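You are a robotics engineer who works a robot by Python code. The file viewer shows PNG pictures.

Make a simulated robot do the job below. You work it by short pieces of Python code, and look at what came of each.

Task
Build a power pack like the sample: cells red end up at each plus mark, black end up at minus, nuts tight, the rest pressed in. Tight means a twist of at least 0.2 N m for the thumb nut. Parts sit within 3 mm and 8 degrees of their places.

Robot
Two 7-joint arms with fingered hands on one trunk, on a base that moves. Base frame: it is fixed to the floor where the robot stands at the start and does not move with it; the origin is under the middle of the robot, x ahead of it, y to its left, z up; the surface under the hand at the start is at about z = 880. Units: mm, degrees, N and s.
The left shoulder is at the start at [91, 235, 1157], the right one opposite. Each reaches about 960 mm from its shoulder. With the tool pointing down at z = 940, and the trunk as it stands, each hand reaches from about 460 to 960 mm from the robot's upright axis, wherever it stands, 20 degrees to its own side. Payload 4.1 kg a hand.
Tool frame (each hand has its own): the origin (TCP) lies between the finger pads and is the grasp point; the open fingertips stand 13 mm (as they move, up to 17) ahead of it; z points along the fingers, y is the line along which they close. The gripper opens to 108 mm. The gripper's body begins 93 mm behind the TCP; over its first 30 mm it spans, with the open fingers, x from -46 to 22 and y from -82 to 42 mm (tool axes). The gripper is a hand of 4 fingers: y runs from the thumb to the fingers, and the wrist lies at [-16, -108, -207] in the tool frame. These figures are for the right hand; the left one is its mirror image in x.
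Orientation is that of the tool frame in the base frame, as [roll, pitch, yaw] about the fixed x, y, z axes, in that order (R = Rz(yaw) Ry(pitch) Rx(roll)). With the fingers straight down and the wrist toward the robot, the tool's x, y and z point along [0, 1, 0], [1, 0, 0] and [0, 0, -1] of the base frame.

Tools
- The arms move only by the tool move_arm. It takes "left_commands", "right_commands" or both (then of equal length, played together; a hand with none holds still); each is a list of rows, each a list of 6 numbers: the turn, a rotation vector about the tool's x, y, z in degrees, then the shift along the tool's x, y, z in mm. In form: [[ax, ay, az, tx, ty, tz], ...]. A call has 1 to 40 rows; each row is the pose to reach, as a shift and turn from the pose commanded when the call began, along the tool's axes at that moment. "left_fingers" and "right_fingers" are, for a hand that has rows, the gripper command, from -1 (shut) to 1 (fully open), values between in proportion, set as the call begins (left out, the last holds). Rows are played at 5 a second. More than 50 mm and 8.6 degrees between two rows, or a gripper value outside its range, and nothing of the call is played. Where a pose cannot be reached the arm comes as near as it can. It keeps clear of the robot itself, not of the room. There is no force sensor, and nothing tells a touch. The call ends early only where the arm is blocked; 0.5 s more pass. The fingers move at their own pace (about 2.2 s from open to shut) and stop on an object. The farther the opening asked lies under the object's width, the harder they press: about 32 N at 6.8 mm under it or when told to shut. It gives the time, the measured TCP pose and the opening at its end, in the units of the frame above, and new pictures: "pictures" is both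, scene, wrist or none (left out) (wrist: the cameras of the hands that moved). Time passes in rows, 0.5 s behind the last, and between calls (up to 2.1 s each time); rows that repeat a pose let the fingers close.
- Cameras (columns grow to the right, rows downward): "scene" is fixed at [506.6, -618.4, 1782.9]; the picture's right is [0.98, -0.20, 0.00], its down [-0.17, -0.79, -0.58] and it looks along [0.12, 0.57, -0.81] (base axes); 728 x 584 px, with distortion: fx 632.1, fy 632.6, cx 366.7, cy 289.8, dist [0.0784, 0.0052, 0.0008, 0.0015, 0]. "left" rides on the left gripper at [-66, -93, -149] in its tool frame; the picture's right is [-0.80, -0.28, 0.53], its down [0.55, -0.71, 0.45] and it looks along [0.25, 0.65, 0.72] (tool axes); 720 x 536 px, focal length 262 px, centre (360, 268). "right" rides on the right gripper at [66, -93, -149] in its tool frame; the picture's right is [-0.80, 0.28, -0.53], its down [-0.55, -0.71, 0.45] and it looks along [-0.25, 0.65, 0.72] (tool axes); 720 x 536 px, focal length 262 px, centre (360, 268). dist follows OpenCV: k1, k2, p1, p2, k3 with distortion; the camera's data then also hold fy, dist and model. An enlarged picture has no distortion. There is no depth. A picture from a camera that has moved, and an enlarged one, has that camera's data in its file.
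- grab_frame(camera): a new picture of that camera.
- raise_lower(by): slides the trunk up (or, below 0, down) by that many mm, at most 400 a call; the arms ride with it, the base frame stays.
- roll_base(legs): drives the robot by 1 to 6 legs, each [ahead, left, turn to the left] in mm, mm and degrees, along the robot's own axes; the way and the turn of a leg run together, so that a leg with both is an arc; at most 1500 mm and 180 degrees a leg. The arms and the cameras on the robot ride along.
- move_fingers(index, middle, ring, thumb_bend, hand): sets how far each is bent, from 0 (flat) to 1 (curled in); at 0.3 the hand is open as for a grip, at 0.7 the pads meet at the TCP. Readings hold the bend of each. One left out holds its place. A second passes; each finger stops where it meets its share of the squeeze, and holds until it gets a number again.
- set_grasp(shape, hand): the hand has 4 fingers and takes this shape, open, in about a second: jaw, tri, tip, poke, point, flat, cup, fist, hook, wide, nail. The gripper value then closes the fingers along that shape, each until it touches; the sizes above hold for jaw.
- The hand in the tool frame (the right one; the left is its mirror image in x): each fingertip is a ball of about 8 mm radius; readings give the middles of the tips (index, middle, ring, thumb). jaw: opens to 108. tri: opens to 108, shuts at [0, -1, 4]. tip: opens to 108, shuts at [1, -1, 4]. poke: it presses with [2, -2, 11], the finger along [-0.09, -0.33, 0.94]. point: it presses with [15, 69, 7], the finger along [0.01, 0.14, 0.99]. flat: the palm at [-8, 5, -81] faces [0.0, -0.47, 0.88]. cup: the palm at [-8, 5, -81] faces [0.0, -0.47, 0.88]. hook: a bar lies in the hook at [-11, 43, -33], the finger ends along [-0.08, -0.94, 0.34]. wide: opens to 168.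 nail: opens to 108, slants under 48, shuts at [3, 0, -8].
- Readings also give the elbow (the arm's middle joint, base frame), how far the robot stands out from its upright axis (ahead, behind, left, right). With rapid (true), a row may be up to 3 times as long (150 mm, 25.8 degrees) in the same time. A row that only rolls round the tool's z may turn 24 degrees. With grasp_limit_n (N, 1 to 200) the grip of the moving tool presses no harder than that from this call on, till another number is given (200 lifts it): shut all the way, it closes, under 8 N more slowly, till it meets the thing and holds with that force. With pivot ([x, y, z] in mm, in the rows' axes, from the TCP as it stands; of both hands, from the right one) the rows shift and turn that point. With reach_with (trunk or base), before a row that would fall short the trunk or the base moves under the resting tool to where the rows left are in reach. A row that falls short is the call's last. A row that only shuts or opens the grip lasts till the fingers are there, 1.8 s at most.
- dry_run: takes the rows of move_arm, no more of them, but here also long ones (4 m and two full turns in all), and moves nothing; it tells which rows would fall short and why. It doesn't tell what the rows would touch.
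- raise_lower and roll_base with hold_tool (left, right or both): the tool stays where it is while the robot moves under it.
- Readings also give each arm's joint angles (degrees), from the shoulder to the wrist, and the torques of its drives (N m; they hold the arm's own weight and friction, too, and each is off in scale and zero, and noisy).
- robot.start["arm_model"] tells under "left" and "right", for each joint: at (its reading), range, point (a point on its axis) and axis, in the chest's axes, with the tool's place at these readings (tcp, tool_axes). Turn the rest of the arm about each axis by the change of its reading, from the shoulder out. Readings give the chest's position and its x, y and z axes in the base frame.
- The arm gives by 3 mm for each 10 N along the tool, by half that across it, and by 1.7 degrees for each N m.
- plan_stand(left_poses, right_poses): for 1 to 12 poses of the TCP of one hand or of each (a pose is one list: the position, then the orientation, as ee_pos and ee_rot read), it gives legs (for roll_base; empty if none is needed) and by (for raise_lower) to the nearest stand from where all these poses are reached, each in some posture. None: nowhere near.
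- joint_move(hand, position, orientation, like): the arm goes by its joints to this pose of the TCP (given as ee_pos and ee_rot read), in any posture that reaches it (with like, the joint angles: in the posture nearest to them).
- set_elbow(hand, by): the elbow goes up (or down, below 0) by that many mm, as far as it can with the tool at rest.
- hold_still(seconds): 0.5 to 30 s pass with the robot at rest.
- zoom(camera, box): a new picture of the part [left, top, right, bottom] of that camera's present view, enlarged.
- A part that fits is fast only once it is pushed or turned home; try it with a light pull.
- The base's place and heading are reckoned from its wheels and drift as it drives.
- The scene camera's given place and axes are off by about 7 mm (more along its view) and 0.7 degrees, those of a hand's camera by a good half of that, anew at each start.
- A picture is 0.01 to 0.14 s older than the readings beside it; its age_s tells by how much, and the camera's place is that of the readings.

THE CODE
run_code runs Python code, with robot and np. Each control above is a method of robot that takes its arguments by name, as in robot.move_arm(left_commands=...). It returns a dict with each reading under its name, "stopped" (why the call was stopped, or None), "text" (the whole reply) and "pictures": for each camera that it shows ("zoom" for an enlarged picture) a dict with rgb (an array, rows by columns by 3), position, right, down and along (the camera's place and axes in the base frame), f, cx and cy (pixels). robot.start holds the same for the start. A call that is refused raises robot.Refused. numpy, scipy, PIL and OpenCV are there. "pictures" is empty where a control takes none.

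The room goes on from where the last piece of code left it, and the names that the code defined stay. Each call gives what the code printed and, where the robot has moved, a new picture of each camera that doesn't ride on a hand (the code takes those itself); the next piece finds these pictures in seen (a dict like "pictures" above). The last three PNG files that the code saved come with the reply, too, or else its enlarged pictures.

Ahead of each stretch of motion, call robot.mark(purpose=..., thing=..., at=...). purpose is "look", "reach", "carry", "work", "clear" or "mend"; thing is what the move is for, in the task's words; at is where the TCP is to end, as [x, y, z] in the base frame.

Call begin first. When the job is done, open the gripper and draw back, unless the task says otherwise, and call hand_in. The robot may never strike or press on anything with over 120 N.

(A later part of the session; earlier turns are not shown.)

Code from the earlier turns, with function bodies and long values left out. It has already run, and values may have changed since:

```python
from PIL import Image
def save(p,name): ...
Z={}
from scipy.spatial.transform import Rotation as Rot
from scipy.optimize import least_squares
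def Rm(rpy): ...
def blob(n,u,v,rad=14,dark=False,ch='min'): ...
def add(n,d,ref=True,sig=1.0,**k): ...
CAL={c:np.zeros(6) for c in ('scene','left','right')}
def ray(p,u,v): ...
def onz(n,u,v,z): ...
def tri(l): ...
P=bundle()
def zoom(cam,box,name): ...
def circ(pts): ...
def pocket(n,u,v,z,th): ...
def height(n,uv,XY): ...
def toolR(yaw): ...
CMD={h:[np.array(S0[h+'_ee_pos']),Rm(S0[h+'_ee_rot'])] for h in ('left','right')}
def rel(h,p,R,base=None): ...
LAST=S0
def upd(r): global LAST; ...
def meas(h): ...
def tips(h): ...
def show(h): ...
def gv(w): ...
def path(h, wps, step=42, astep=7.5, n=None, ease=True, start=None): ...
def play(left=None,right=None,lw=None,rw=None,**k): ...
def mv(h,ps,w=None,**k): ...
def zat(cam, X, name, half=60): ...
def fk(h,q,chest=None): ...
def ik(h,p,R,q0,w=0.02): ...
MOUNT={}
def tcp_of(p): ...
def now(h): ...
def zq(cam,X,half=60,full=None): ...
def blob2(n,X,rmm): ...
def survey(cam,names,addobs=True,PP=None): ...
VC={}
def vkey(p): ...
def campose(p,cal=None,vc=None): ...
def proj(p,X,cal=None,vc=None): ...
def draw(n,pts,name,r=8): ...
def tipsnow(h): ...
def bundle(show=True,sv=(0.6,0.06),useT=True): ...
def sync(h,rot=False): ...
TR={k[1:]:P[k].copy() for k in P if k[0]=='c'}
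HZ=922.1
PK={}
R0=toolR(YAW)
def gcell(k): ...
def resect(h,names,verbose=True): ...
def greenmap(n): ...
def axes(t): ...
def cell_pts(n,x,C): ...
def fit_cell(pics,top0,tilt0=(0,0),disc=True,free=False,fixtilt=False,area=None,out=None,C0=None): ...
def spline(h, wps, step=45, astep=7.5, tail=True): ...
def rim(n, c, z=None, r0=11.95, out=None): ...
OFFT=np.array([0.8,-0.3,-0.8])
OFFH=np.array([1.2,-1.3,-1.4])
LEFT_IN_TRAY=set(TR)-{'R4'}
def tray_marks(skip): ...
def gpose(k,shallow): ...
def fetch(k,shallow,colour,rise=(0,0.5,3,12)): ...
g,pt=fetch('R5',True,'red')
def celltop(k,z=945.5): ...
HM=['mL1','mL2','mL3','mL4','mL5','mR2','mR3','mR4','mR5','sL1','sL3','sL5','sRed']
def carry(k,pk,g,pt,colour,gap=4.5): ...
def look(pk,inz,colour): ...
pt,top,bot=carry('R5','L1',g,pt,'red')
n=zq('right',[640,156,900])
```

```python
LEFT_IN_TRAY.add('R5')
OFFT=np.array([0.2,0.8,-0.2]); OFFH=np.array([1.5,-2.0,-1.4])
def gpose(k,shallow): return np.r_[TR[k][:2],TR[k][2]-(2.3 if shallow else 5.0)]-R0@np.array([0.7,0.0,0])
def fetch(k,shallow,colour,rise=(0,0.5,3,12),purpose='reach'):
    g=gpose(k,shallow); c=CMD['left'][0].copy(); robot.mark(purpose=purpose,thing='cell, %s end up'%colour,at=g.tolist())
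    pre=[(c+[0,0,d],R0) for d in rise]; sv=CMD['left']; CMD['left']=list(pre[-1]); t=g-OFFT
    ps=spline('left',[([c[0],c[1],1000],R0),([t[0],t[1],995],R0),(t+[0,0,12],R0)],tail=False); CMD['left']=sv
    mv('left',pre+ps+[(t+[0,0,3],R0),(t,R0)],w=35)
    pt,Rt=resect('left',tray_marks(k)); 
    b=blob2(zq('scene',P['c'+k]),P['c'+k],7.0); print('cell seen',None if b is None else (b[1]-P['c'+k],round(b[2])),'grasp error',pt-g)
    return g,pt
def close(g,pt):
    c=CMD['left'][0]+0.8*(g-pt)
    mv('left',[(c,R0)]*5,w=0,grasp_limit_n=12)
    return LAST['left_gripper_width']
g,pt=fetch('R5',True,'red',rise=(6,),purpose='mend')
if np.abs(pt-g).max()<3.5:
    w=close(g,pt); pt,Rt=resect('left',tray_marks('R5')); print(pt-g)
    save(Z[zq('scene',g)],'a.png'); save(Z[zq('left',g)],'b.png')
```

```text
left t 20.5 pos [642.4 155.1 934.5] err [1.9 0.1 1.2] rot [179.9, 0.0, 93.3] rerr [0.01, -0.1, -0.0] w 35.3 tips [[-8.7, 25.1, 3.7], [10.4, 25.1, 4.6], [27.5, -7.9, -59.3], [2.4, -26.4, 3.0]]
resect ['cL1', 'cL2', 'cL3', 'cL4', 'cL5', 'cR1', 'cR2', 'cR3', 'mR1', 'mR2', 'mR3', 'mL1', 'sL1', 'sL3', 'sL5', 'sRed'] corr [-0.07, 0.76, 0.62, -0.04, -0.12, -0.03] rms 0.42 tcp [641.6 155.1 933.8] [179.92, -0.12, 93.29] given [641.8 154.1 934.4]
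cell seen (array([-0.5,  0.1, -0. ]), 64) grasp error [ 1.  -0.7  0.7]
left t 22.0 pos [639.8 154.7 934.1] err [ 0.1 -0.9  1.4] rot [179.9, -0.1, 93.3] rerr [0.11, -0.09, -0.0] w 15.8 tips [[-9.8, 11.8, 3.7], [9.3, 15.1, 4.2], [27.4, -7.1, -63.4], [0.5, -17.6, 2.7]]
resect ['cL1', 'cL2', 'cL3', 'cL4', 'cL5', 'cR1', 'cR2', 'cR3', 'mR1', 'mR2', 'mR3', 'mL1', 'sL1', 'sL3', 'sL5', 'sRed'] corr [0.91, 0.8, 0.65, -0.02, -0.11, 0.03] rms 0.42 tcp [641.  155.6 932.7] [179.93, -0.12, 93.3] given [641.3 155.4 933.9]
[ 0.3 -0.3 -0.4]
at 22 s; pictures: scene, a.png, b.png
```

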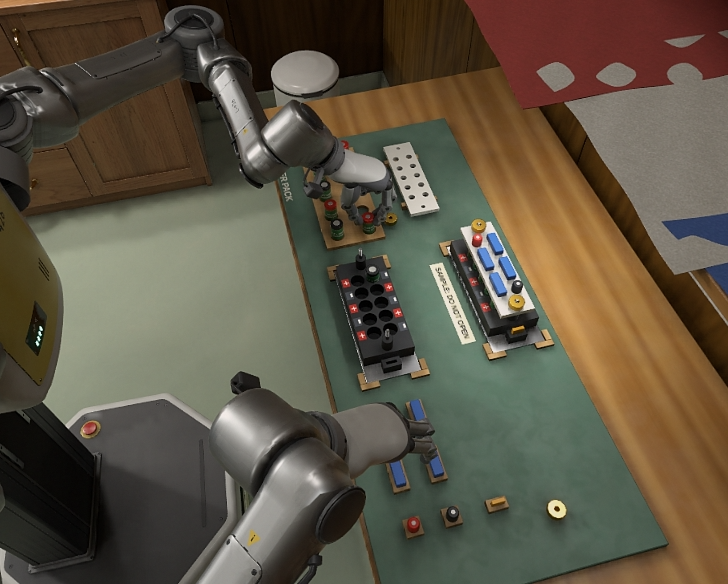

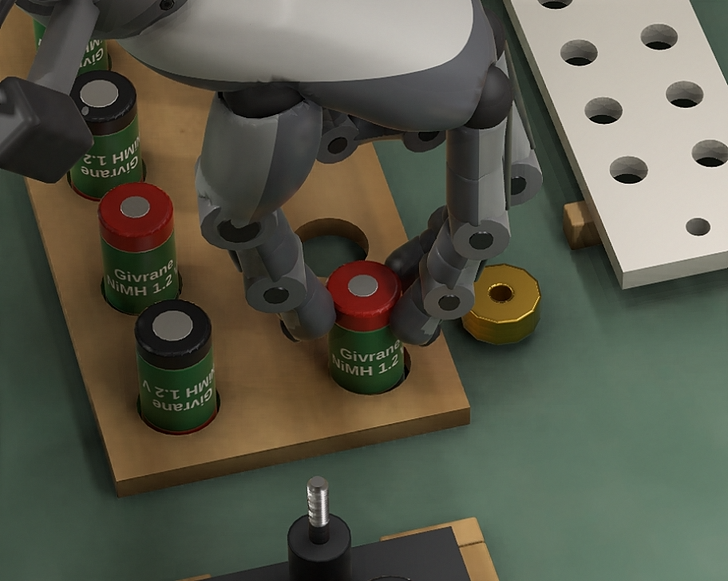

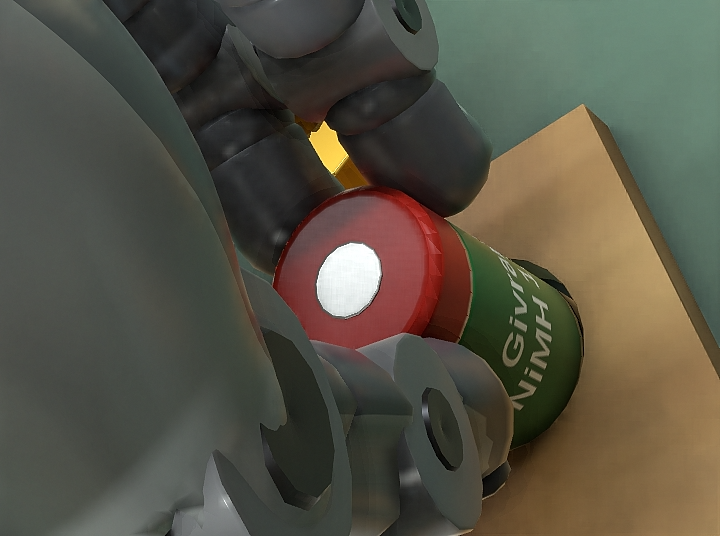

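```python
def carry(k,pk,pt,colour,gap=4.5):
    c=CMD['left'][0].copy(); LEFT_IN_TRAY.discard(k)
    inz=43.3-(TR[k][2]-pt[2]); tgt=np.r_[PK[pk],HZ+gap]; hov=tgt-R0@np.array([0.8,-0.8,inz])-OFFH
    robot.mark(purpose='carry',thing='cell, %s end up'%colour,at=(hov-[0,0,15]).tolist())
    pre=[(c+[0,0,3],R0),(c+[0,0,13],R0)]; sv=CMD['left']; CMD['left']=list(pre[-1]); zt=978+inz
    ps=spline('left',[([c[0],c[1],zt],R0),([hov[0],hov[1],zt],R0),(hov+[0,0,9],R0)],tail=False); CMD['left']=sv
    mv('left',pre+ps+[(hov+[0,0,2],R0),(hov,R0)])
    return look(pk,inz,colour)
pt,top,bot=carry('R5','L1',pt,'red')
```

```text
left t 24.7 pos [595.2  27.1 970. ] err [ 0.8 -1.3  1.4] rot [179.9, -0.1, 93.3] rerr [0.11, -0.09, -0.0] w 15.3 tips [[-9.8, 11.1, 3.2], [10.1, 14.4, 3.6], [28.6, -3.8, -71.0], [0.9, -17.0, 3.0]]
resect ['mL1', 'mL2', 'mL3', 'mL4', 'mL5', 'mR2', 'mR3', 'mR4', 'mR5', 'sL1', 'sL3', 'sL5', 'sRed'] corr [0.45, 1.12, 0.56, 0.14, -0.01, -0.03] rms 0.42 tcp [595.   27.2 967.6] [179.84, -0.11, 93.25] given [595.2  27.  968.6]
arm offset [ 0.7 -1.2 -1. ]
cell top [592.6  28.  970.6] bottom [593.6  27.9 927.3] tilt [ 1.3 -0.2] edges [32, 33, 38] discs 3 med 0.15 
in tool [ 1.  -2.3 -3. ] [ 0.7 -1.5 40.3] off [-1.4  0.7  5.2]
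at 25 s; pictures: scene, a.png
```

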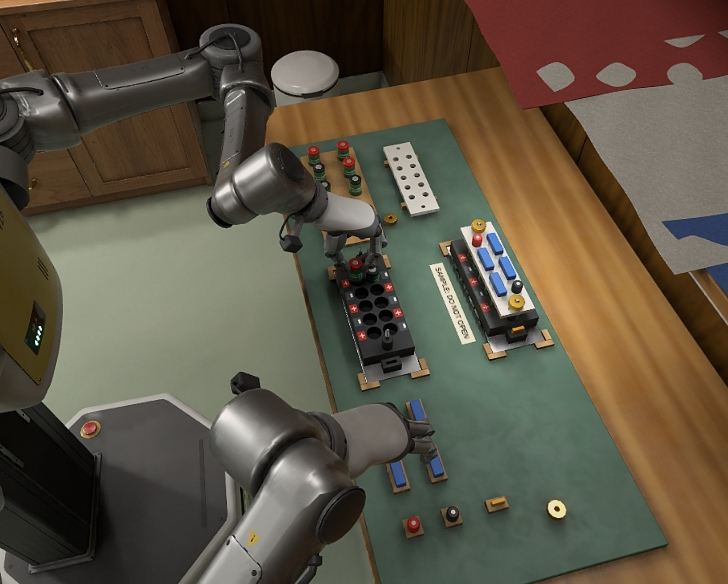

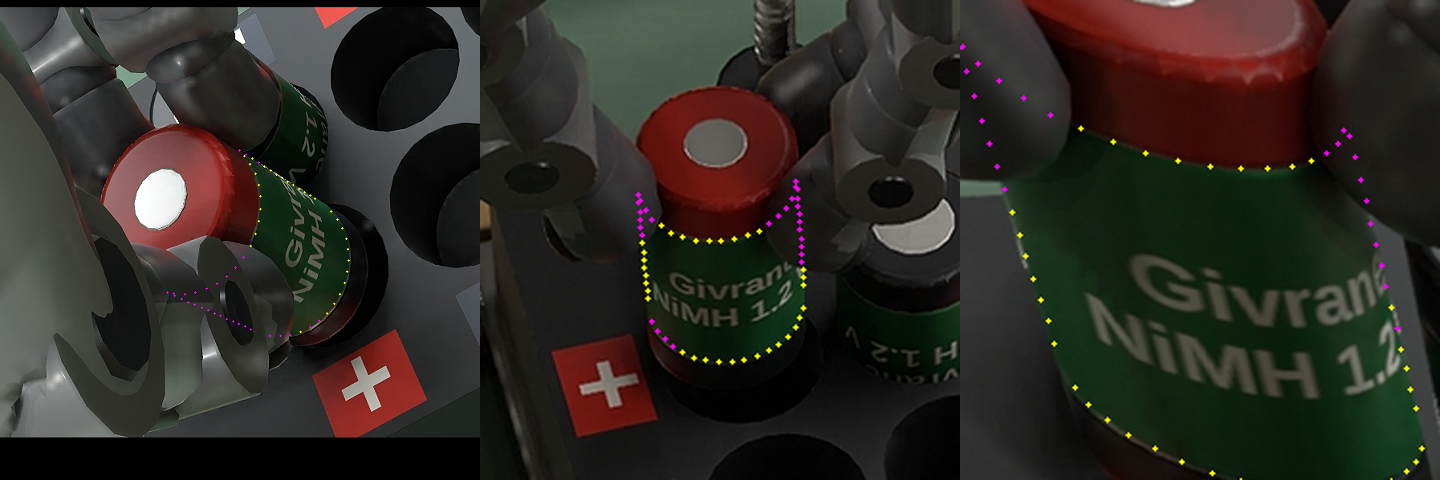

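```python
def insert(pk,pt,top,bot,second):
    off=(bot+(top-bot)*0.1)[:2]-PK[pk]; e=pt-CMD['left'][0]
    c=CMD['left'][0]-np.r_[off,0]+0.3*np.r_[e[:2]-[0.7,0],0]
    gap=bot[2]-HZ; D=(pt[2]-955.8) if second else (top[2]-946.3)
    ds=[0.3,gap*.4,gap*.8,gap+2.5]; 
    while ds[-1]<D-6: ds.append(ds[-1]+5)
    ds.append(D)
    mv('left',[(c-[0,0,d],R0) for d in ds])
    p2,Rt=resect('left',HM); print('moved',p2-pt,'wanted',np.r_[-off,-D])
    ims=[Z[zq(cam,np.r_[PK[pk],938],40)]['rgb'][:530] for cam in ('left','scene')]; Image.fromarray(np.hstack(ims)).save('b.png')
insert('L1',pt,top,bot,True)
```

```text
left t 26.2 pos [596.3  27.  957.2] err [ 0.5 -0.3  0.4] rot [179.9, -0.1, 93.3] rerr [0.11, -0.09, -0.0] w 15.3 tips [[-9.8, 11.1, 3.2], [10.1, 14.4, 3.6], [28.6, -3.8, -71.0], [0.9, -17.0, 3.0]]
resect ['mL1', 'mL2', 'mL3', 'mL4', 'mL5', 'mR2', 'mR3', 'mR4', 'mR5', 'sL1', 'sL3', 'sL5', 'sRed'] corr [0.65, -0.62, 0.12, 0.06, 0.04, -0.0] rms 0.45 tcp [596.4  26.8 955.8] [179.83, -0.09, 93.25] given [595.9  27.8 956. ]
moved [  1.4  -0.4 -11.8] wanted [  1.5  -0.7 -11.8]
at 26 s; pictures: scene, b.png
```

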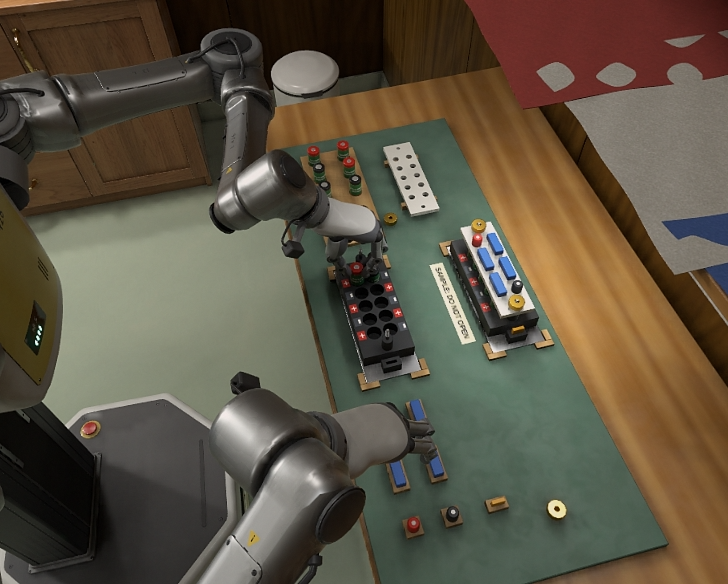

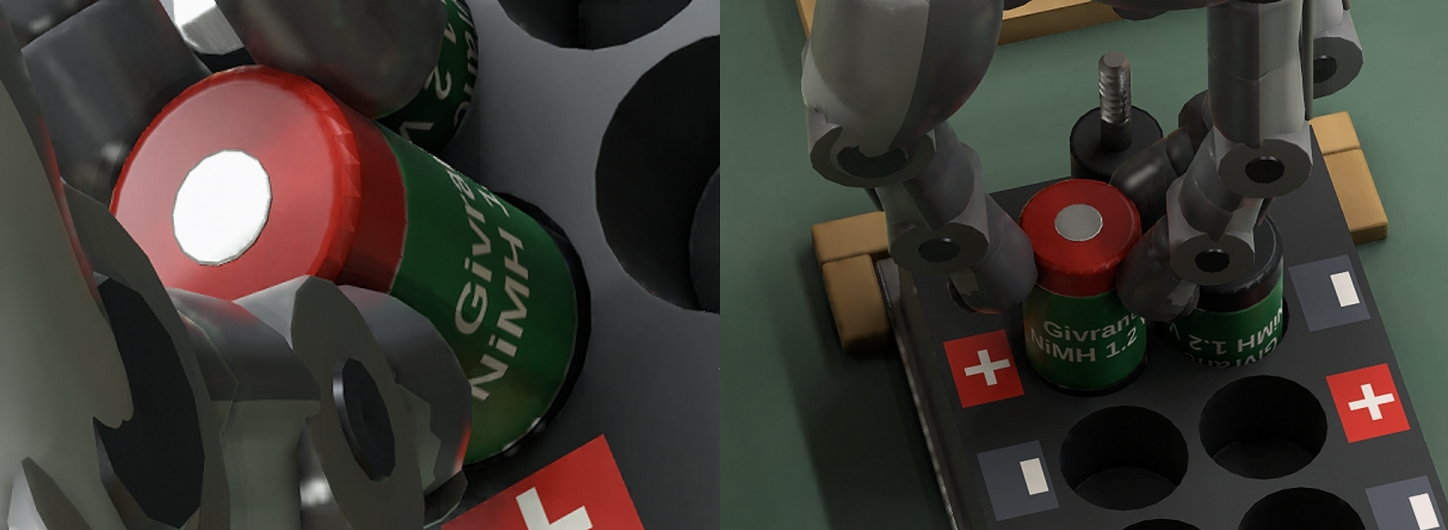

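```python
OFFT=np.array([0.6,0.4,0.0]); OFFH=np.array([1.1,-1.6,-1.2])
g,pt=fetch('R2',False,'red',rise=(0.7,1.5,2.5,9))
print([celltop(k) for k in ('R1','L1')])
save(Z[zq('scene',np.r_[PK['L2'],940])],'a.png')
```

```text
left t 30.6 pos [632.9 306.1 931.3] err [2.5 0.6 0.1] rot [179.9, 0.0, 93.3] rerr [0.01, -0.1, -0.0] w 35.8 tips [[-10.3, 24.6, 4.1], [9.1, 25.6, 3.9], [27.6, -7.6, -59.8], [2.3, -26.2, 3.4]]
resect ['cL1', 'cL2', 'cL3', 'cL4', 'cR3'] corr [-0.09, 0.86, 0.02, 0.09, -0.05, -0.0] rms 0.23 tcp [632.6 307.  931.1] [-180.0, -0.04, 93.29] given [632.9 306.5 931.2]
cell seen (array([-0.,  0., -0.]), 64) grasp error [ 1.5  1.1 -0.1]
[(array([622.6,  28.7, 945.4]), 112), (array([594.3,  27.3, 945.4]), 64)]
at 31 s; pictures: scene, a.png
```

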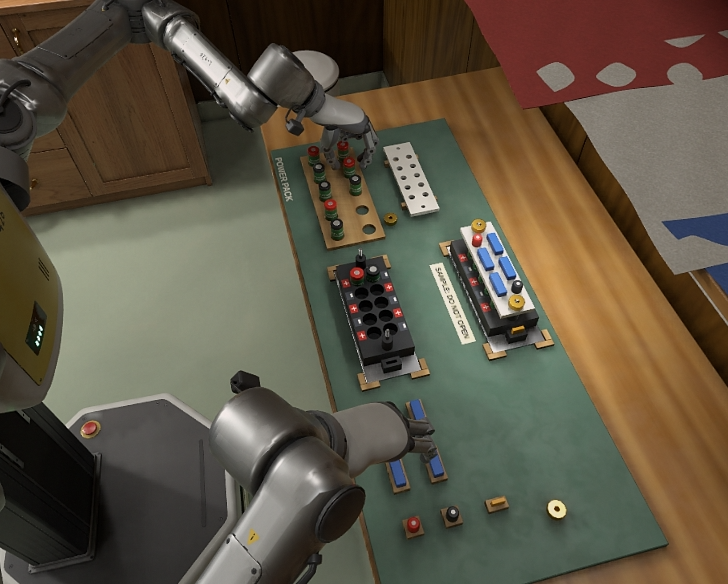

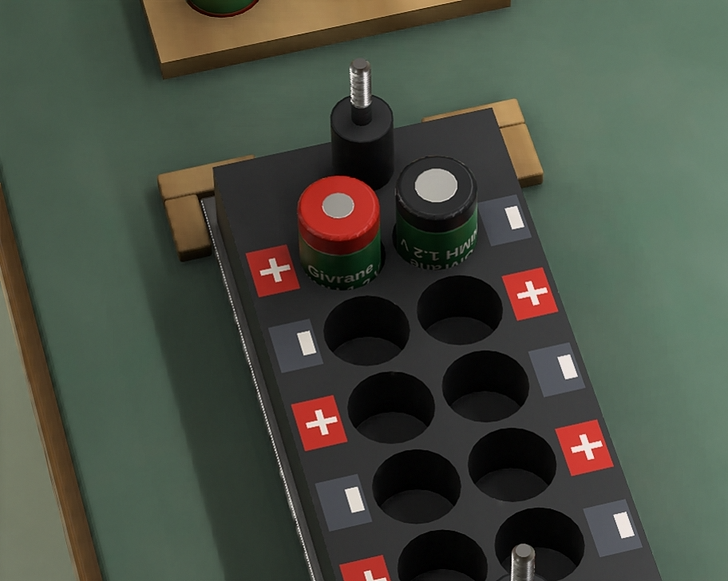

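```python
def pick_and_bring(k,pk,colour):
    global pt,top,bot
    assert np.abs(pt-g).max()<3.5
    w=close(g,pt); assert 13<w<20.5,w
    pt,Rt=resect('left',tray_marks(k),verbose=False); print('grip',pt-g)
    pt,top,bot=carry(k,pk,pt,colour)
pick_and_bring('R2','R2','red')
```

```text
left t 32.0 pos [631.2 305.  932.6] err [2.  0.4 1.3] rot [179.9, 0.0, 93.3] rerr [0.01, -0.1, -0.0] w 17.3 tips [[-8.7, 12.6, 4.1], [9.5, 15.1, 4.0], [27.6, -7.6, -59.8], [1.4, -19.0, 2.9]]
grip [-0.5  0.2  0.5]
left t 35.3 pos [624.5   2.3 965.5] err [ 1.1 -0.3 -1.1] rot [179.9, -0.1, 93.3] rerr [0.11, -0.09, -0.0] w 16.3 tips [[-8.7, 12.6, 4.1], [10.5, 13.6, 4.6], [28.2, -4.2, -70.9], [-0.2, -16.7, 3.0]]
resect ['mL1', 'mL2', 'mL3', 'mL4', 'mL5', 'mR3', 'mR4', 'mR5', 'sL3', 'sL5', 'sRed'] corr [1.39, 1.57, -0.1, 0.16, 0.03, -0.07] rms 0.5 tcp [624.1   1.6 964.4] [179.83, -0.03, 93.25] given [625.3   2.3 965.7]
arm offset [ 0.8 -0.9 -2.2]
cell top [622.1   1.2 969.4] bottom [623.6   1.5 926.1] tilt [2.  0.4] edges [30, 32, 36] discs 2 med 0.14 
in tool [-0.3 -2.1 -5. ] [-0.1 -0.6 38.3] off [-0.  -0.2  4. ]
at 35 s; pictures: scene, a.png
```

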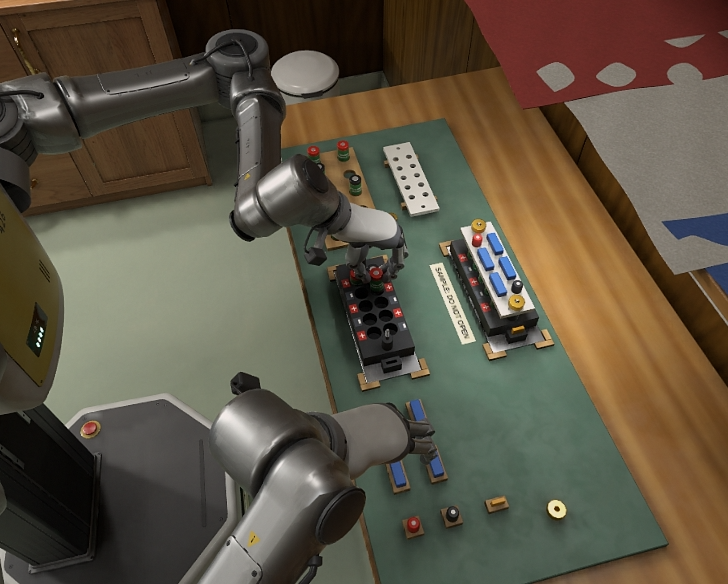

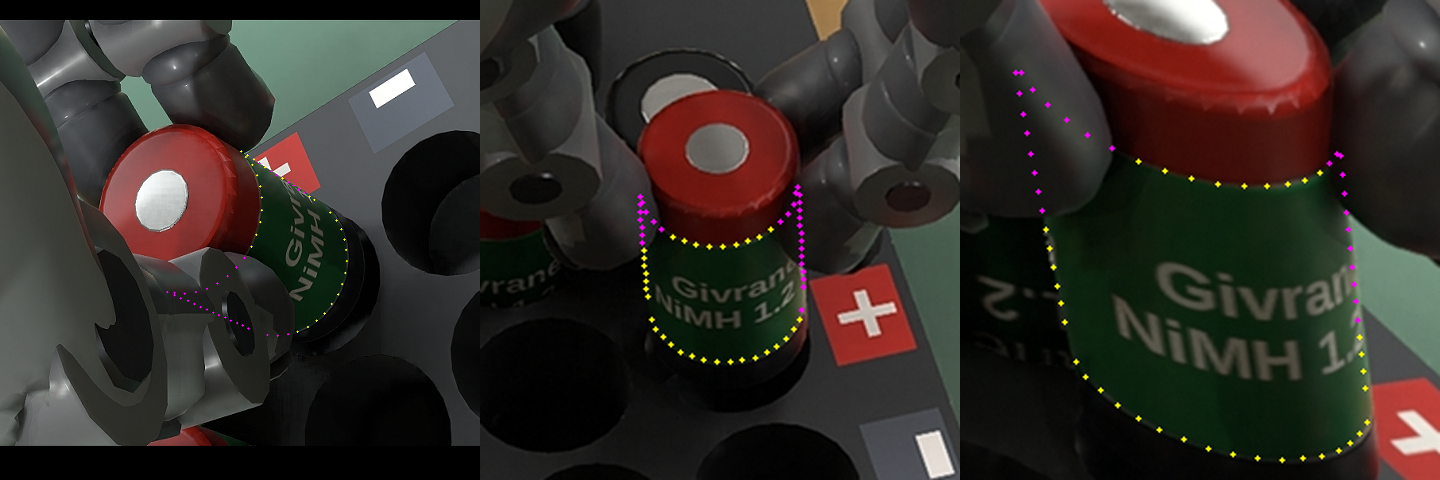

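```python
def ok_to_insert(pk):
    off=bot[:2]-PK[pk]; t=np.degrees(np.linalg.norm((top-bot)[:2])/43.3)
    return np.linalg.norm(off)<3.5 and t<4 and 2<bot[2]-HZ<8
assert ok_to_insert('R2'); insert('R2',pt,top,bot,False)
OFFT=np.array([1.0,0.5,0.0])
g,pt=fetch('R3',True,'black')
print([celltop(k) for k in ('R1','L1','R2')])
```

```text
left t 37.4 pos [624.5   3.3 943.7] err [1.  0.7 0.2] rot [179.9, -0.1, 93.3] rerr [0.11, -0.09, -0.0] w 16.3 tips [[-8.7, 12.6, 4.1], [10.5, 13.6, 4.6], [28.2, -4.2, -70.9], [0.5, -18.2, 3.3]]
resect ['mL1', 'mL2', 'mL3', 'mL4', 'mL5', 'mR3', 'mR4', 'mR5', 'sL3', 'sL5', 'sRed'] corr [1.47, 0.15, 0.32, 0.14, 0.06, -0.08] rms 0.46 tcp [624.9   2.6 942.3] [179.88, -0.1, 93.25] given [624.8   4.  943.4]
moved [  0.8   0.9 -22.1] wanted [  0.2   0.3 -23.1]
left t 41.9 pos [633.5 256.8 934.1] err [0.2 1.3 0.5] rot [179.9, 0.0, 93.3] rerr [0.01, -0.1, -0.0] w 36.2 tips [[-9.6, 25.0, 3.3], [9.6, 25.4, 4.6], [28.0, -7.6, -59.7], [1.5, -26.0, 2.8]]
resect ['cL1', 'cL2', 'cL3', 'cL4', 'cL5', 'cR1', 'sL1'] corr [-0.11, 0.49, -0.71, 0.02, -0.02, -0.03] rms 0.31 tcp [632.9 256.7 933.2] [-179.99, -0.02, 93.25] given [633.7 256.6 932.8]
cell seen (array([-0.1,  0. , -0. ]), 114) grasp error [-1.4  0.7 -0.4]
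[(array([622.6,  28.7, 945.4]), 112), (array([594.3,  27.3, 945.4]), 64), (array([623.4,   1.8, 945.4]), 65)]
at 42 s; pictures: scene, b.png
```

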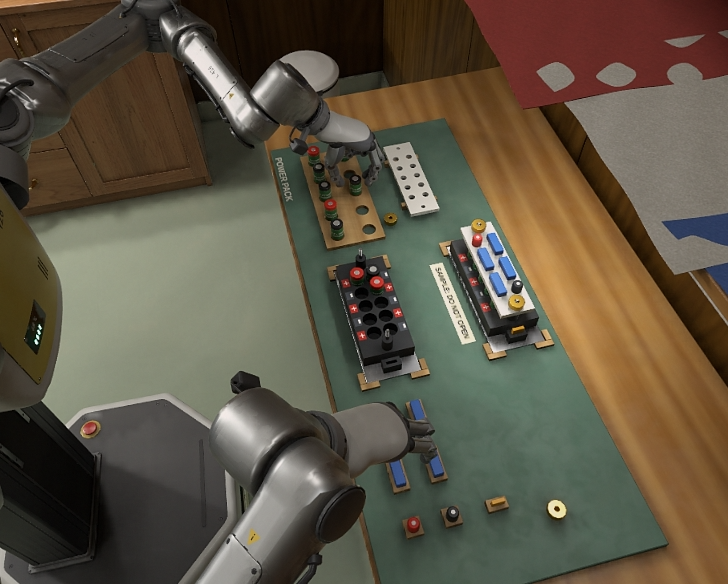

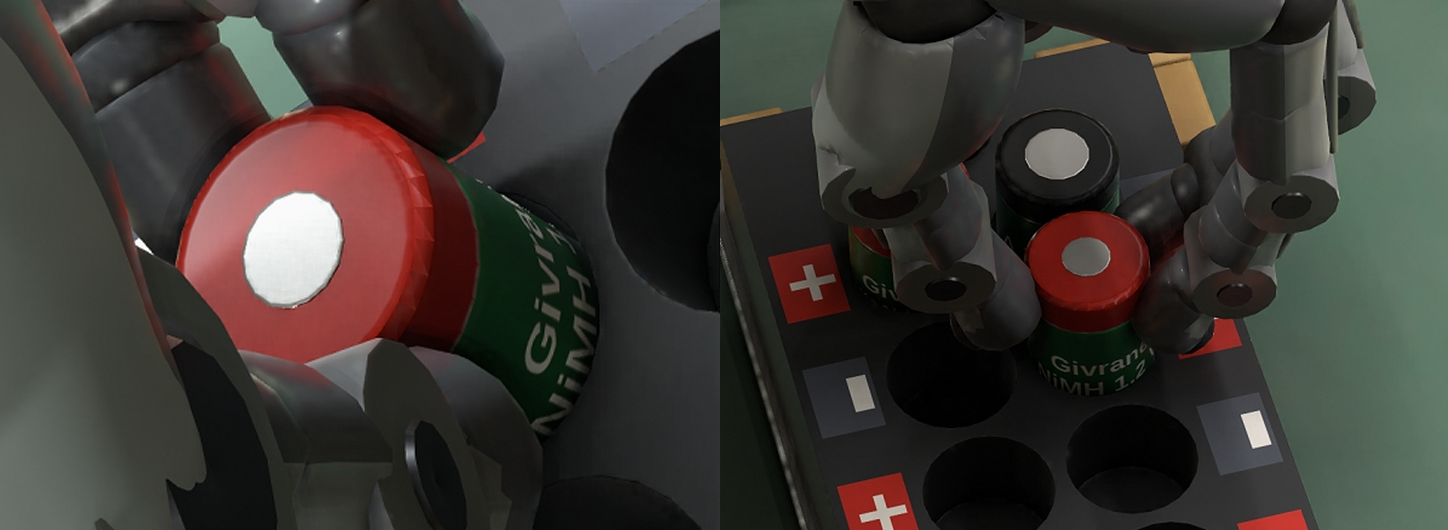

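```python
def resect(h,names,verbose=True,pri=(1.3,.1)):
    full=robot.grab_frame(camera=h)['pictures'][h]; pics=[]; ob=[]
    for nm in names:
        X=P[nm]; n=None
        for m in pics:
            u,v=proj(Z[m],X)
            if 70<u<650 and 70<v<470: n=m
        if n is None:
            n=zq(h,X,full=full)
            if n is None: continue
            pics.append(n)
        b=blob2(n,X,7.5)
        if b is None: continue
        exp=AREA.get(nm,28)
        if abs(b[2]/exp-1)>0.2: continue
        ob.append((n,X,b[0],nm))
    full['cam']=h; k=vkey(full)
    for m in pics: assert vkey(Z[m])==k
    def f(x): return np.concatenate([x/([pri[0]]*3+[pri[1]]*3)]+[(proj(Z[n],X,vc={k:x})-uv)/1.0 for n,X,uv,_ in ob])
    s=least_squares(f,np.zeros(6),loss='soft_l1'); VC[k]=s.x
    o,Rc=campose(full); c=CAL[h]; t,M=MOUNT[h]
    Rt=Rc@(M@Rot.from_rotvec(np.radians(c[3:])).as_matrix()).T; pt=o-Rt@(t+M@c[:3])
    if verbose: print('resect',len(ob),'rms',np.round(np.sqrt(np.mean(s.fun[6:]**2)),2),'tcp',pt,np.round(Rot.from_matrix(Rt).as_euler('xyz',degrees=True),2).tolist(),'given',tcp_of(full)[0])
    return pt,Rt
AREA={'c'+k:(110 if k in('L2','L3','L5','R3','R4') else 62) for k in TR}
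def tray_marks(skip): return ['c'+k for k in sorted(LEFT_IN_TRAY)]+['mR1','mR2','mR3','mL1','sL1','sL3','sL5','sRed']
DONE=['R1','L1','R2']
def cycle(k,pk,colour,nxt):
    global g,pt
    pick_and_bring(k,pk,colour)
    assert ok_to_insert(pk); second=pk[0]=='L'; insert(pk,pt,top,bot,second); DONE.append(pk)
    if nxt:
        g,pt=fetch(nxt[0],nxt[1],nxt[2],rise=(0.7,1.5,2.5,9) if second else (0,0.5,3,12))
        print([(q,round(celltop(q)[0][2],1)) for q in DONE])
cycle('R3','L2','black',('L5',False,'black'))
```

```text
left t 43.3 pos [634.3 257.  933.3] err [-0.1  2.1 -0.6] rot [179.9, 0.0, 93.3] rerr [0.01, -0.1, -0.0] w 14.3 tips [[-9.6, 13.1, 3.0], [8.6, 16.7, 4.0], [27.3, -8.4, -61.8], [-0.1, -17.5, 3.4]]
grip [-0.5  0.2 -0.3]
left t 46.4 pos [598.5  -1.  969. ] err [ 2.1 -1.9  0.5] rot [179.9, -0.1, 93.3] rerr [0.11, -0.09, -0.0] w 14.1 tips [[-9.6, 13.1, 3.0], [9.5, 14.7, 3.9], [26.5, -3.9, -70.4], [-0.5, -15.8, 3.2]]
resect 12 rms 0.41 tcp [596.9  -0.2 966.9] [179.9, -0.11, 93.24] given [596.2   0.1 967.6]
arm offset [ 0.5 -1.1 -1.6]
cell top [595.7   0.2 970.2] bottom [596.7  -0.4 926.9] tilt [ 1.3 -0.8] edges [36, 35, 34] discs 3 med 0.12 
in tool [ 0.5 -1.1 -3.2] [-0.2 -0.3 40. ] off [ 0.  -0.4  4.8]
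left t 48.0 pos [596.4   1.6 957.8] err [-0.   0.7  0.4] rot [179.9, -0.1, 93.3] rerr [0.11, -0.09, -0.0] w 14.4 tips [[-9.6, 13.1, 3.0], [9.5, 14.7, 3.9], [26.5, -3.9, -70.4], [-0.5, -15.8, 3.2]]
resect 12 rms 0.45 tcp [596.5   0.9 956.4] [179.86, -0.09, 93.25] given [597.5   0.4 958.2]
moved [ -0.3   1.2 -10.5] wanted [  0.1   0.4 -11.1]
left t 51.7 pos [579.6 152.9 932.1] err [0.1 1.3 1.4] rot [179.9, -0.1, 93.3] rerr [0.11, -0.09, -0.0] w 34.3 tips [[-9.8, 24.9, 5.2], [8.5, 24.4, 5.4], [27.2, -7.5, -60.0], [2.8, -26.2, 2.6]]
resect 9 rms 0.2 tcp [579.5 153.3 930.5] [179.97, -0.07, 93.27] given [580.1 153.  931.4]
cell seen (array([-0.1, -0. ,  0. ]), 113) grasp error [-1.   1.3 -0.3]
[('R1', np.float64(945.4)), ('L1', np.float64(945.4)), ('R2', np.float64(945.9)), ('L2', np.float64(945.6))]
at 52 s; pictures: scene, a.png, b.png
```

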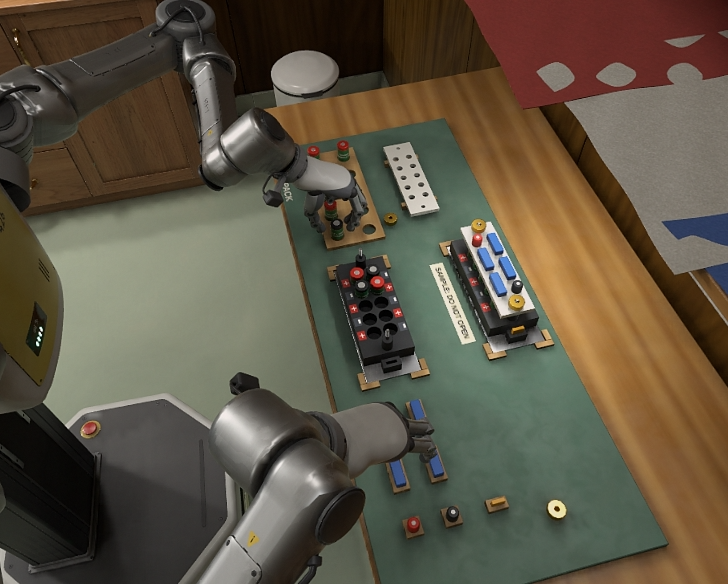

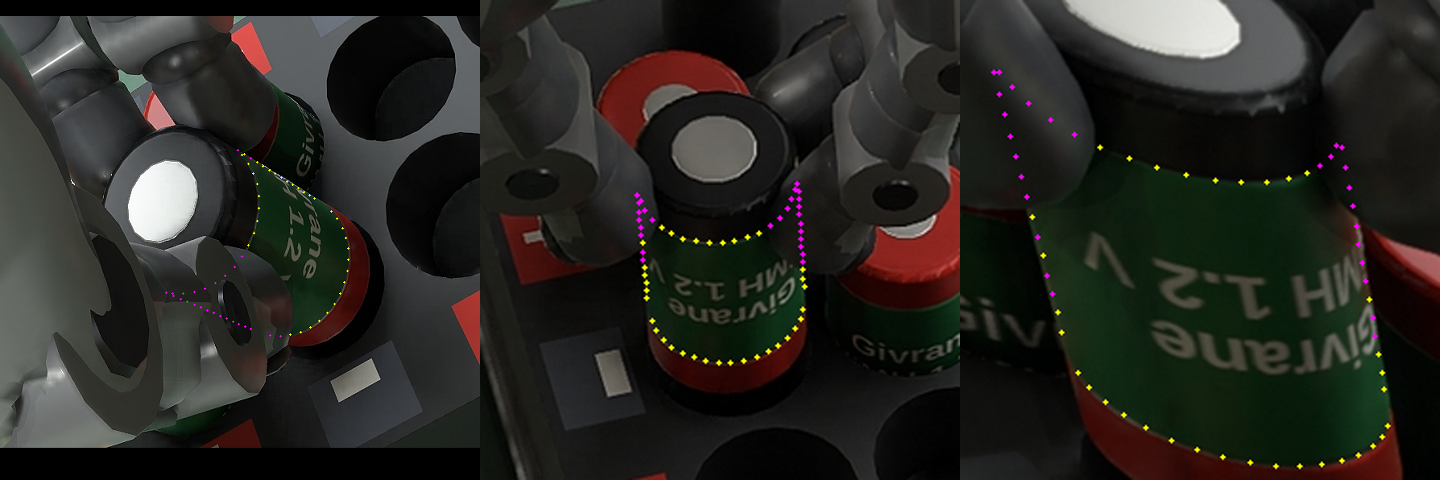

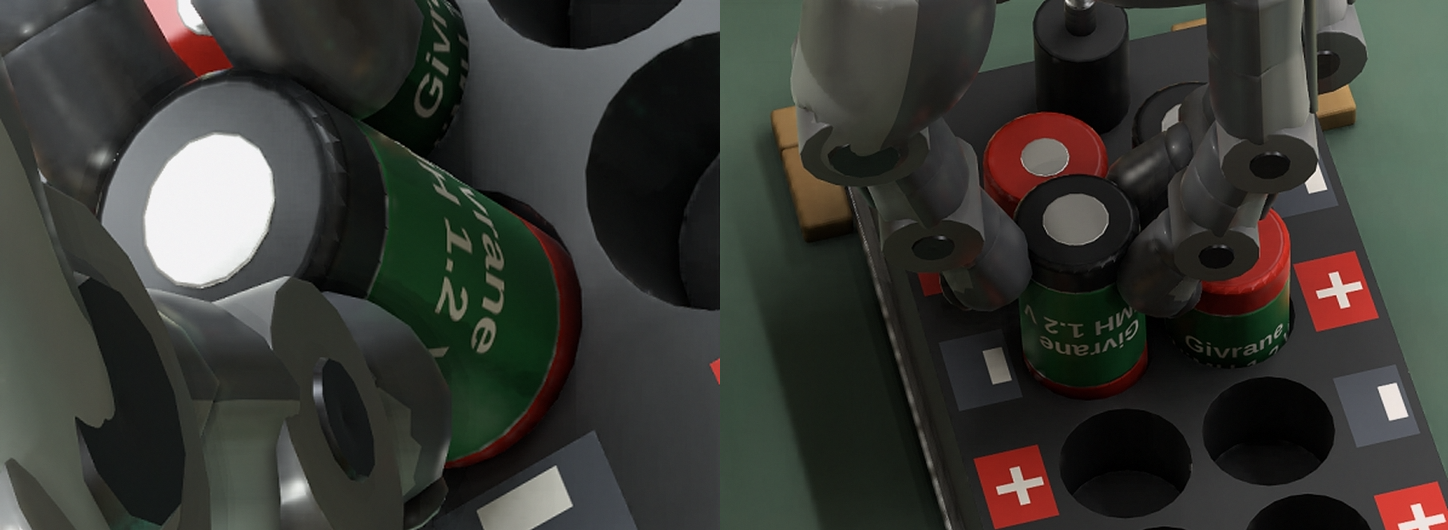

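```python
def insert(pk,pt,top,bot,second):
    off=(bot+(top-bot)*0.1)[:2]-PK[pk]; e=pt-CMD['left'][0]
    c=CMD['left'][0]-np.r_[off,0]+np.r_[0.4*(e[0]-0.7),0.8*e[1],0]
    gap=bot[2]-HZ; D=(pt[2]-955.4) if second else (top[2]-946.0)
    ds=[0.3,gap*.4,gap*.8,gap+2.5]; 
    while ds[-1]<D-6: ds.append(ds[-1]+5)
    ds.append(D)
    mv('left',[(c-[0,0,d],R0) for d in ds])
    p2,Rt=resect('left',HM); print('moved',p2-pt,'wanted',np.r_[-off,-D])
    ims=[Z[zq(cam,np.r_[PK[pk],938],40)]['rgb'][:530] for cam in ('left','scene')]; Image.fromarray(np.hstack(ims)).save('b.png')
    X=p2+(top-pt); b=blob2(zq('scene',X),X,7.0); print('top against plan',None if b is None else b[1]-X)
    assert b is not None and np.linalg.norm(b[1]-X)<2.2 and abs(p2[2]-pt[2]+D)<2.5
OFFT=np.array([0.5,0.9,-0.1])
cycle('L5','R3','black',('R1',True,'red'))
```

```text
left t 53.2 pos [581.1 151.7 930.5] err [ 0.8  1.2 -0.4] rot [179.9, -0.1, 93.3] rerr [0.11, -0.09, -0.0] w 17.2 tips [[-8.7, 12.4, 4.0], [9.1, 15.2, 4.0], [27.2, -7.0, -62.3], [-0.1, -17.9, 2.6]]
grip [-0.6 -0.2 -1.1]
left t 56.1 pos [625.3 -25.1 964.7] err [ 0.3 -0.7 -0.3] rot [179.9, -0.1, 93.3] rerr [0.11, -0.09, -0.0] w 15.2 tips [[-8.7, 12.4, 4.0], [9.8, 14.1, 3.5], [26.6, -5.4, -70.7], [-0.1, -17.9, 2.6]]
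resect 8 rms 0.38 tcp [625.8 -25.8 963. ] [179.95, -0.1, 93.27] given [626.  -25.9 965.4]
arm offset [ 0.8 -1.3 -2. ]
cell top [623.5 -25.2 970.1] bottom [624.6 -25.1 926.8] tilt [1.4 0.1] edges [22, 29, 35] discs 2 med 0.09 
in tool [ 0.7 -2.2 -7.1] [ 0.7 -1.2 36.2] off [-0.7  0.2  4.7]
left t 58.2 pos [626.6 -24.7 941.1] err [0.8 1.  0.2] rot [179.9, -0.1, 93.3] rerr [0.11, -0.09, -0.0] w 16.3 tips [[-9.2, 11.5, 3.7], [9.3, 14.6, 3.9], [26.6, -5.4, -70.7], [-0.6, -18.5, 3.6]]
resect 9 rms 0.38 tcp [626.8 -25.2 939.3] [179.91, -0.07, 93.26] given [627.6 -25.9 940.2]
moved [  1.    0.6 -23.7] wanted [  0.8  -0.2 -24.1]
top against plan [ 0.  -0.1 -0. ]
left t 63.4 pos [627.6 355.8 936. ] err [0.4 1.3 1.4] rot [179.9, 0.0, 93.3] rerr [0.01, -0.1, -0.0] w 34.7 tips [[-9.8, 24.9, 4.3], [8.7, 25.2, 4.0], [27.0, -7.4, -59.5], [2.4, -26.1, 3.7]]
resect 4 rms 1.03 tcp [625.7 356.2 934.8] [179.97, -0.0, 93.21] given [627.5 355.5 936.7]
cell seen (array([0., 0., 0.]), 64) grasp error [-2.   0.8  0.3]
[('R1', np.float64(945.4)), ('L1', np.float64(945.4)), ('R2', np.float64(945.9)), ('L2', np.float64(945.6)), ('R3', np.float64(944.2))]
at 63 s; pictures: scene, a.png, b.png
```

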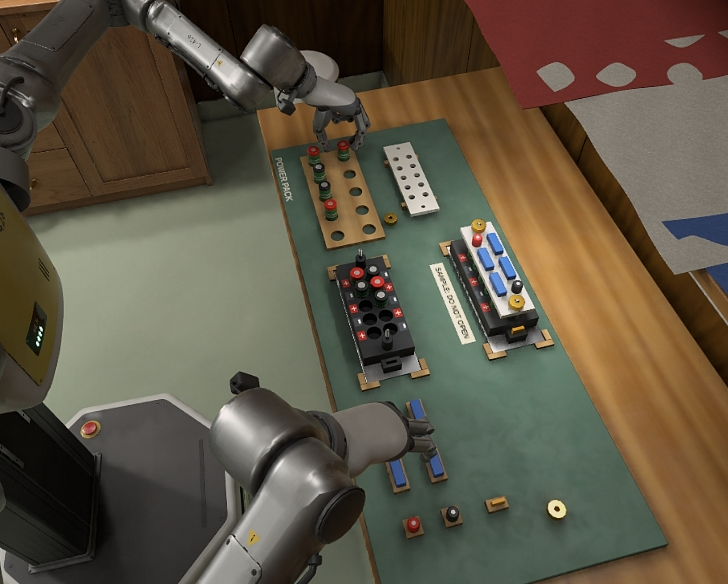

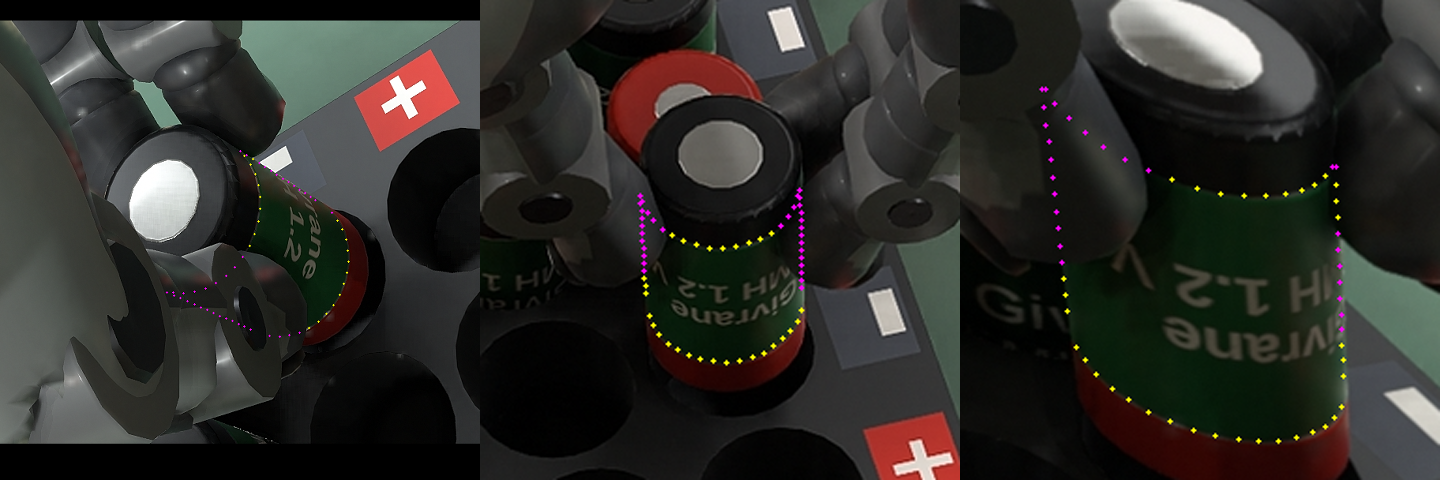

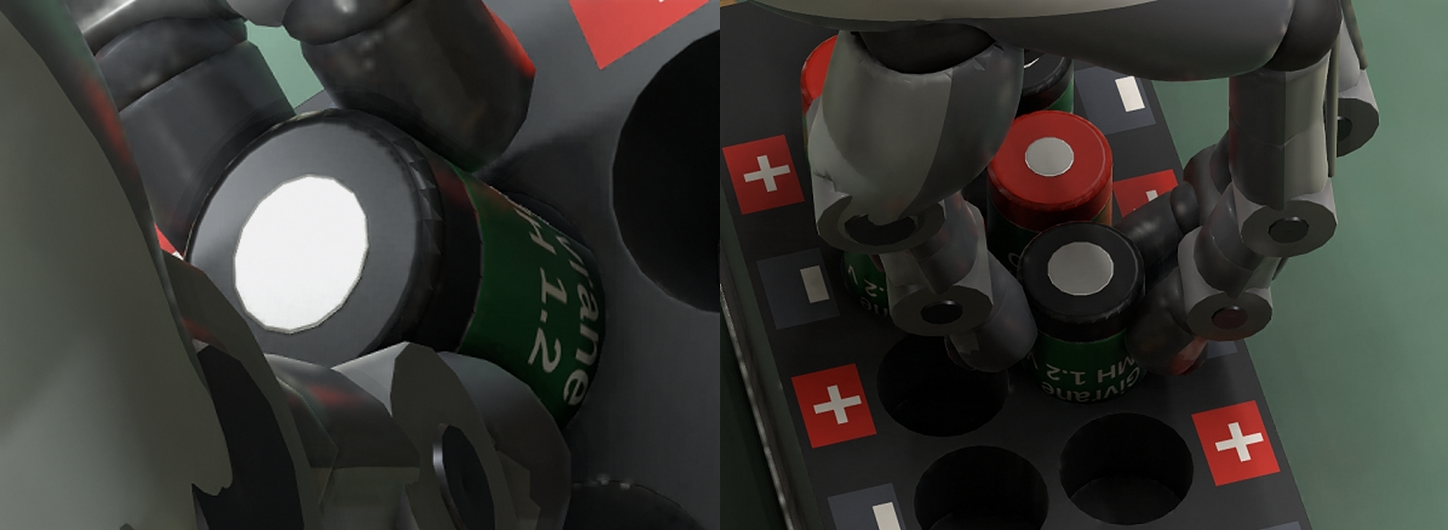

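```python
n=zq('scene',P['cR1']); b=blob2(n,P['cR1'],7.0); P['cR1']=onz(n,*b[0],936.1); TR['R1']=P['cR1'].copy(); print(P['cR1'])
g=gpose('R1',True); pt,_=resect('left',tray_marks('')); print(pt-g)
cycle('R1','L3','red',('L4',False,'red'))
```

```text
[627.8 356.9 936.1]
resect 4 rms 0.44 tcp [625.6 356.3 934.9] [179.96, -0.0, 93.29] given [627.5 355.5 936.7]
[-2.2  0.1  1.1]
left t 64.8 pos [629.1 356.  933.8] err [0.1 1.6 0.1] rot [179.9, 0.0, 93.3] rerr [0.01, -0.1, -0.0] w 16.7 tips [[-9.7, 10.4, 3.0], [10.0, 14.3, 4.1], [26.7, -8.2, -62.5], [-0.4, -17.5, 2.9]]
grip [ 1.3 -0.6 -0.2]
left t 68.5 pos [599.8 -24.5 967.6] err [ 1.8  1.6 -1. ] rot [179.9, -0.1, 93.3] rerr [0.11, -0.09, -0.0] w 15.7 tips [[-9.8, 9.4, 4.4], [10.0, 14.3, 4.1], [26.5, -4.7, -70.9], [0.1, -16.6, 1.7]]
resect 9 rms 0.29 tcp [599.7 -25.1 966.3] [179.91, -0.05, 93.26] given [600.2 -25.2 967.6]
arm offset [ 1.7  1.1 -2.3]
cell top [597.8 -22.8 968.2] bottom [597.7 -22.4 924.9] tilt [-0.1  0.6] edges [32, 29, 35] discs 3 med 0.13 
in tool [ 2.3 -1.8 -1.9] [ 2.8 -1.9 41.4] off [-0.5  4.6  2.8]
Traceback (most recent call last):
  File "code37", line 4, in <module>
    cycle('R1','L3','red',('L4',False,'red'))
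    ~~~~~^^^^^^^^^^^^^^^^^^^^^^^^^^^^^^^^^^^^
  File "code35", line 32, in cycle
    assert ok_to_insert(pk); second=pk[0]=='L'; insert(pk,pt,top,bot,second); DONE.append(pk)
           ~~~~~~~~~~~~^^^^
AssertionError
at 68 s; pictures: scene, a.png
```

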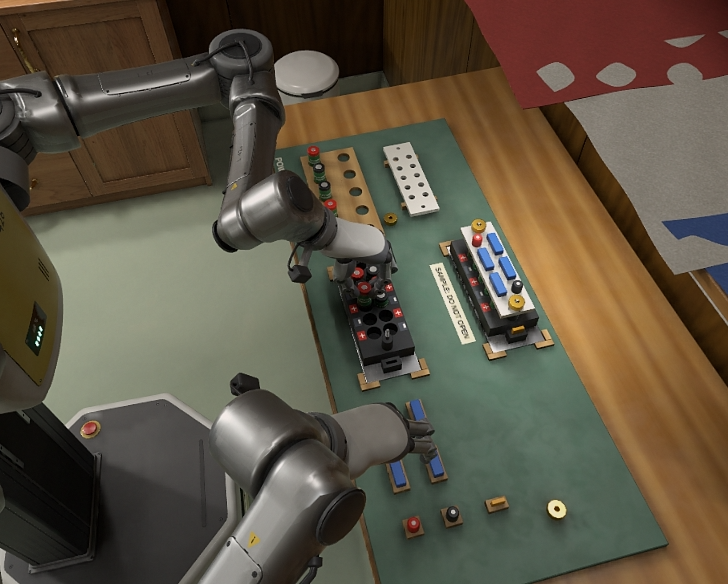

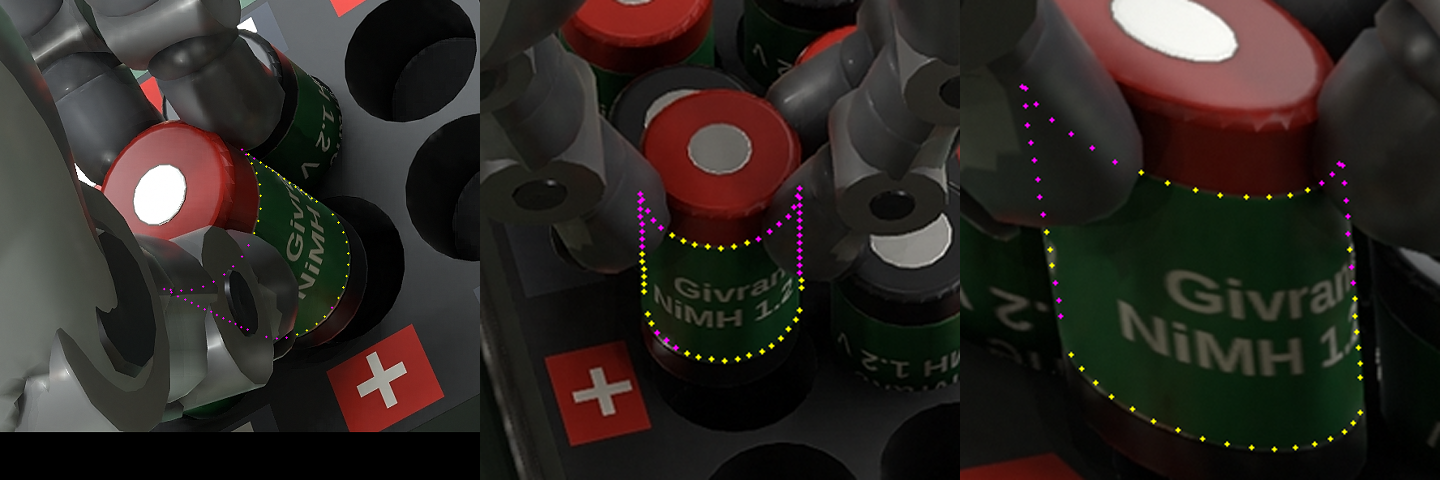

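```python
def nudge(pk,colour):
    global pt,top,bot
    c=CMD['left'][0]-np.r_[bot[:2]-PK[pk],0]; inz=pt[2]-bot[2]
    mv('left',[(c,R0)]); pt,top,bot=look(pk,inz,colour)
nudge('L3','red')
```

```text
left t 69.2 pos [601.1 -29.9 968.8] err [2.6 0.8 0.2] rot [179.9, -0.1, 93.3] rerr [0.11, -0.09, -0.0] w 15.6 tips [[-9.8, 9.4, 4.4], [10.0, 14.3, 4.1], [26.5, -4.7, -70.9], [0.1, -16.6, 1.7]]
resect 9 rms 0.34 tcp [600.6 -29.9 967.6] [179.94, -0.15, 93.24] given [601.6 -29.3 969.4]
arm offset [ 2.1  0.9 -1. ]
cell top [598.6 -27.7 969.7] bottom [598.5 -27.2 926.4] tilt [-0.1  0.6] edges [27, 27, 32] discs 3 med 0.12 
in tool [ 2.3 -1.9 -2.1] [ 2.7 -2.  41.2] off [ 0.3 -0.2  4.3]
at 69 s; pictures: scene, a.png
```

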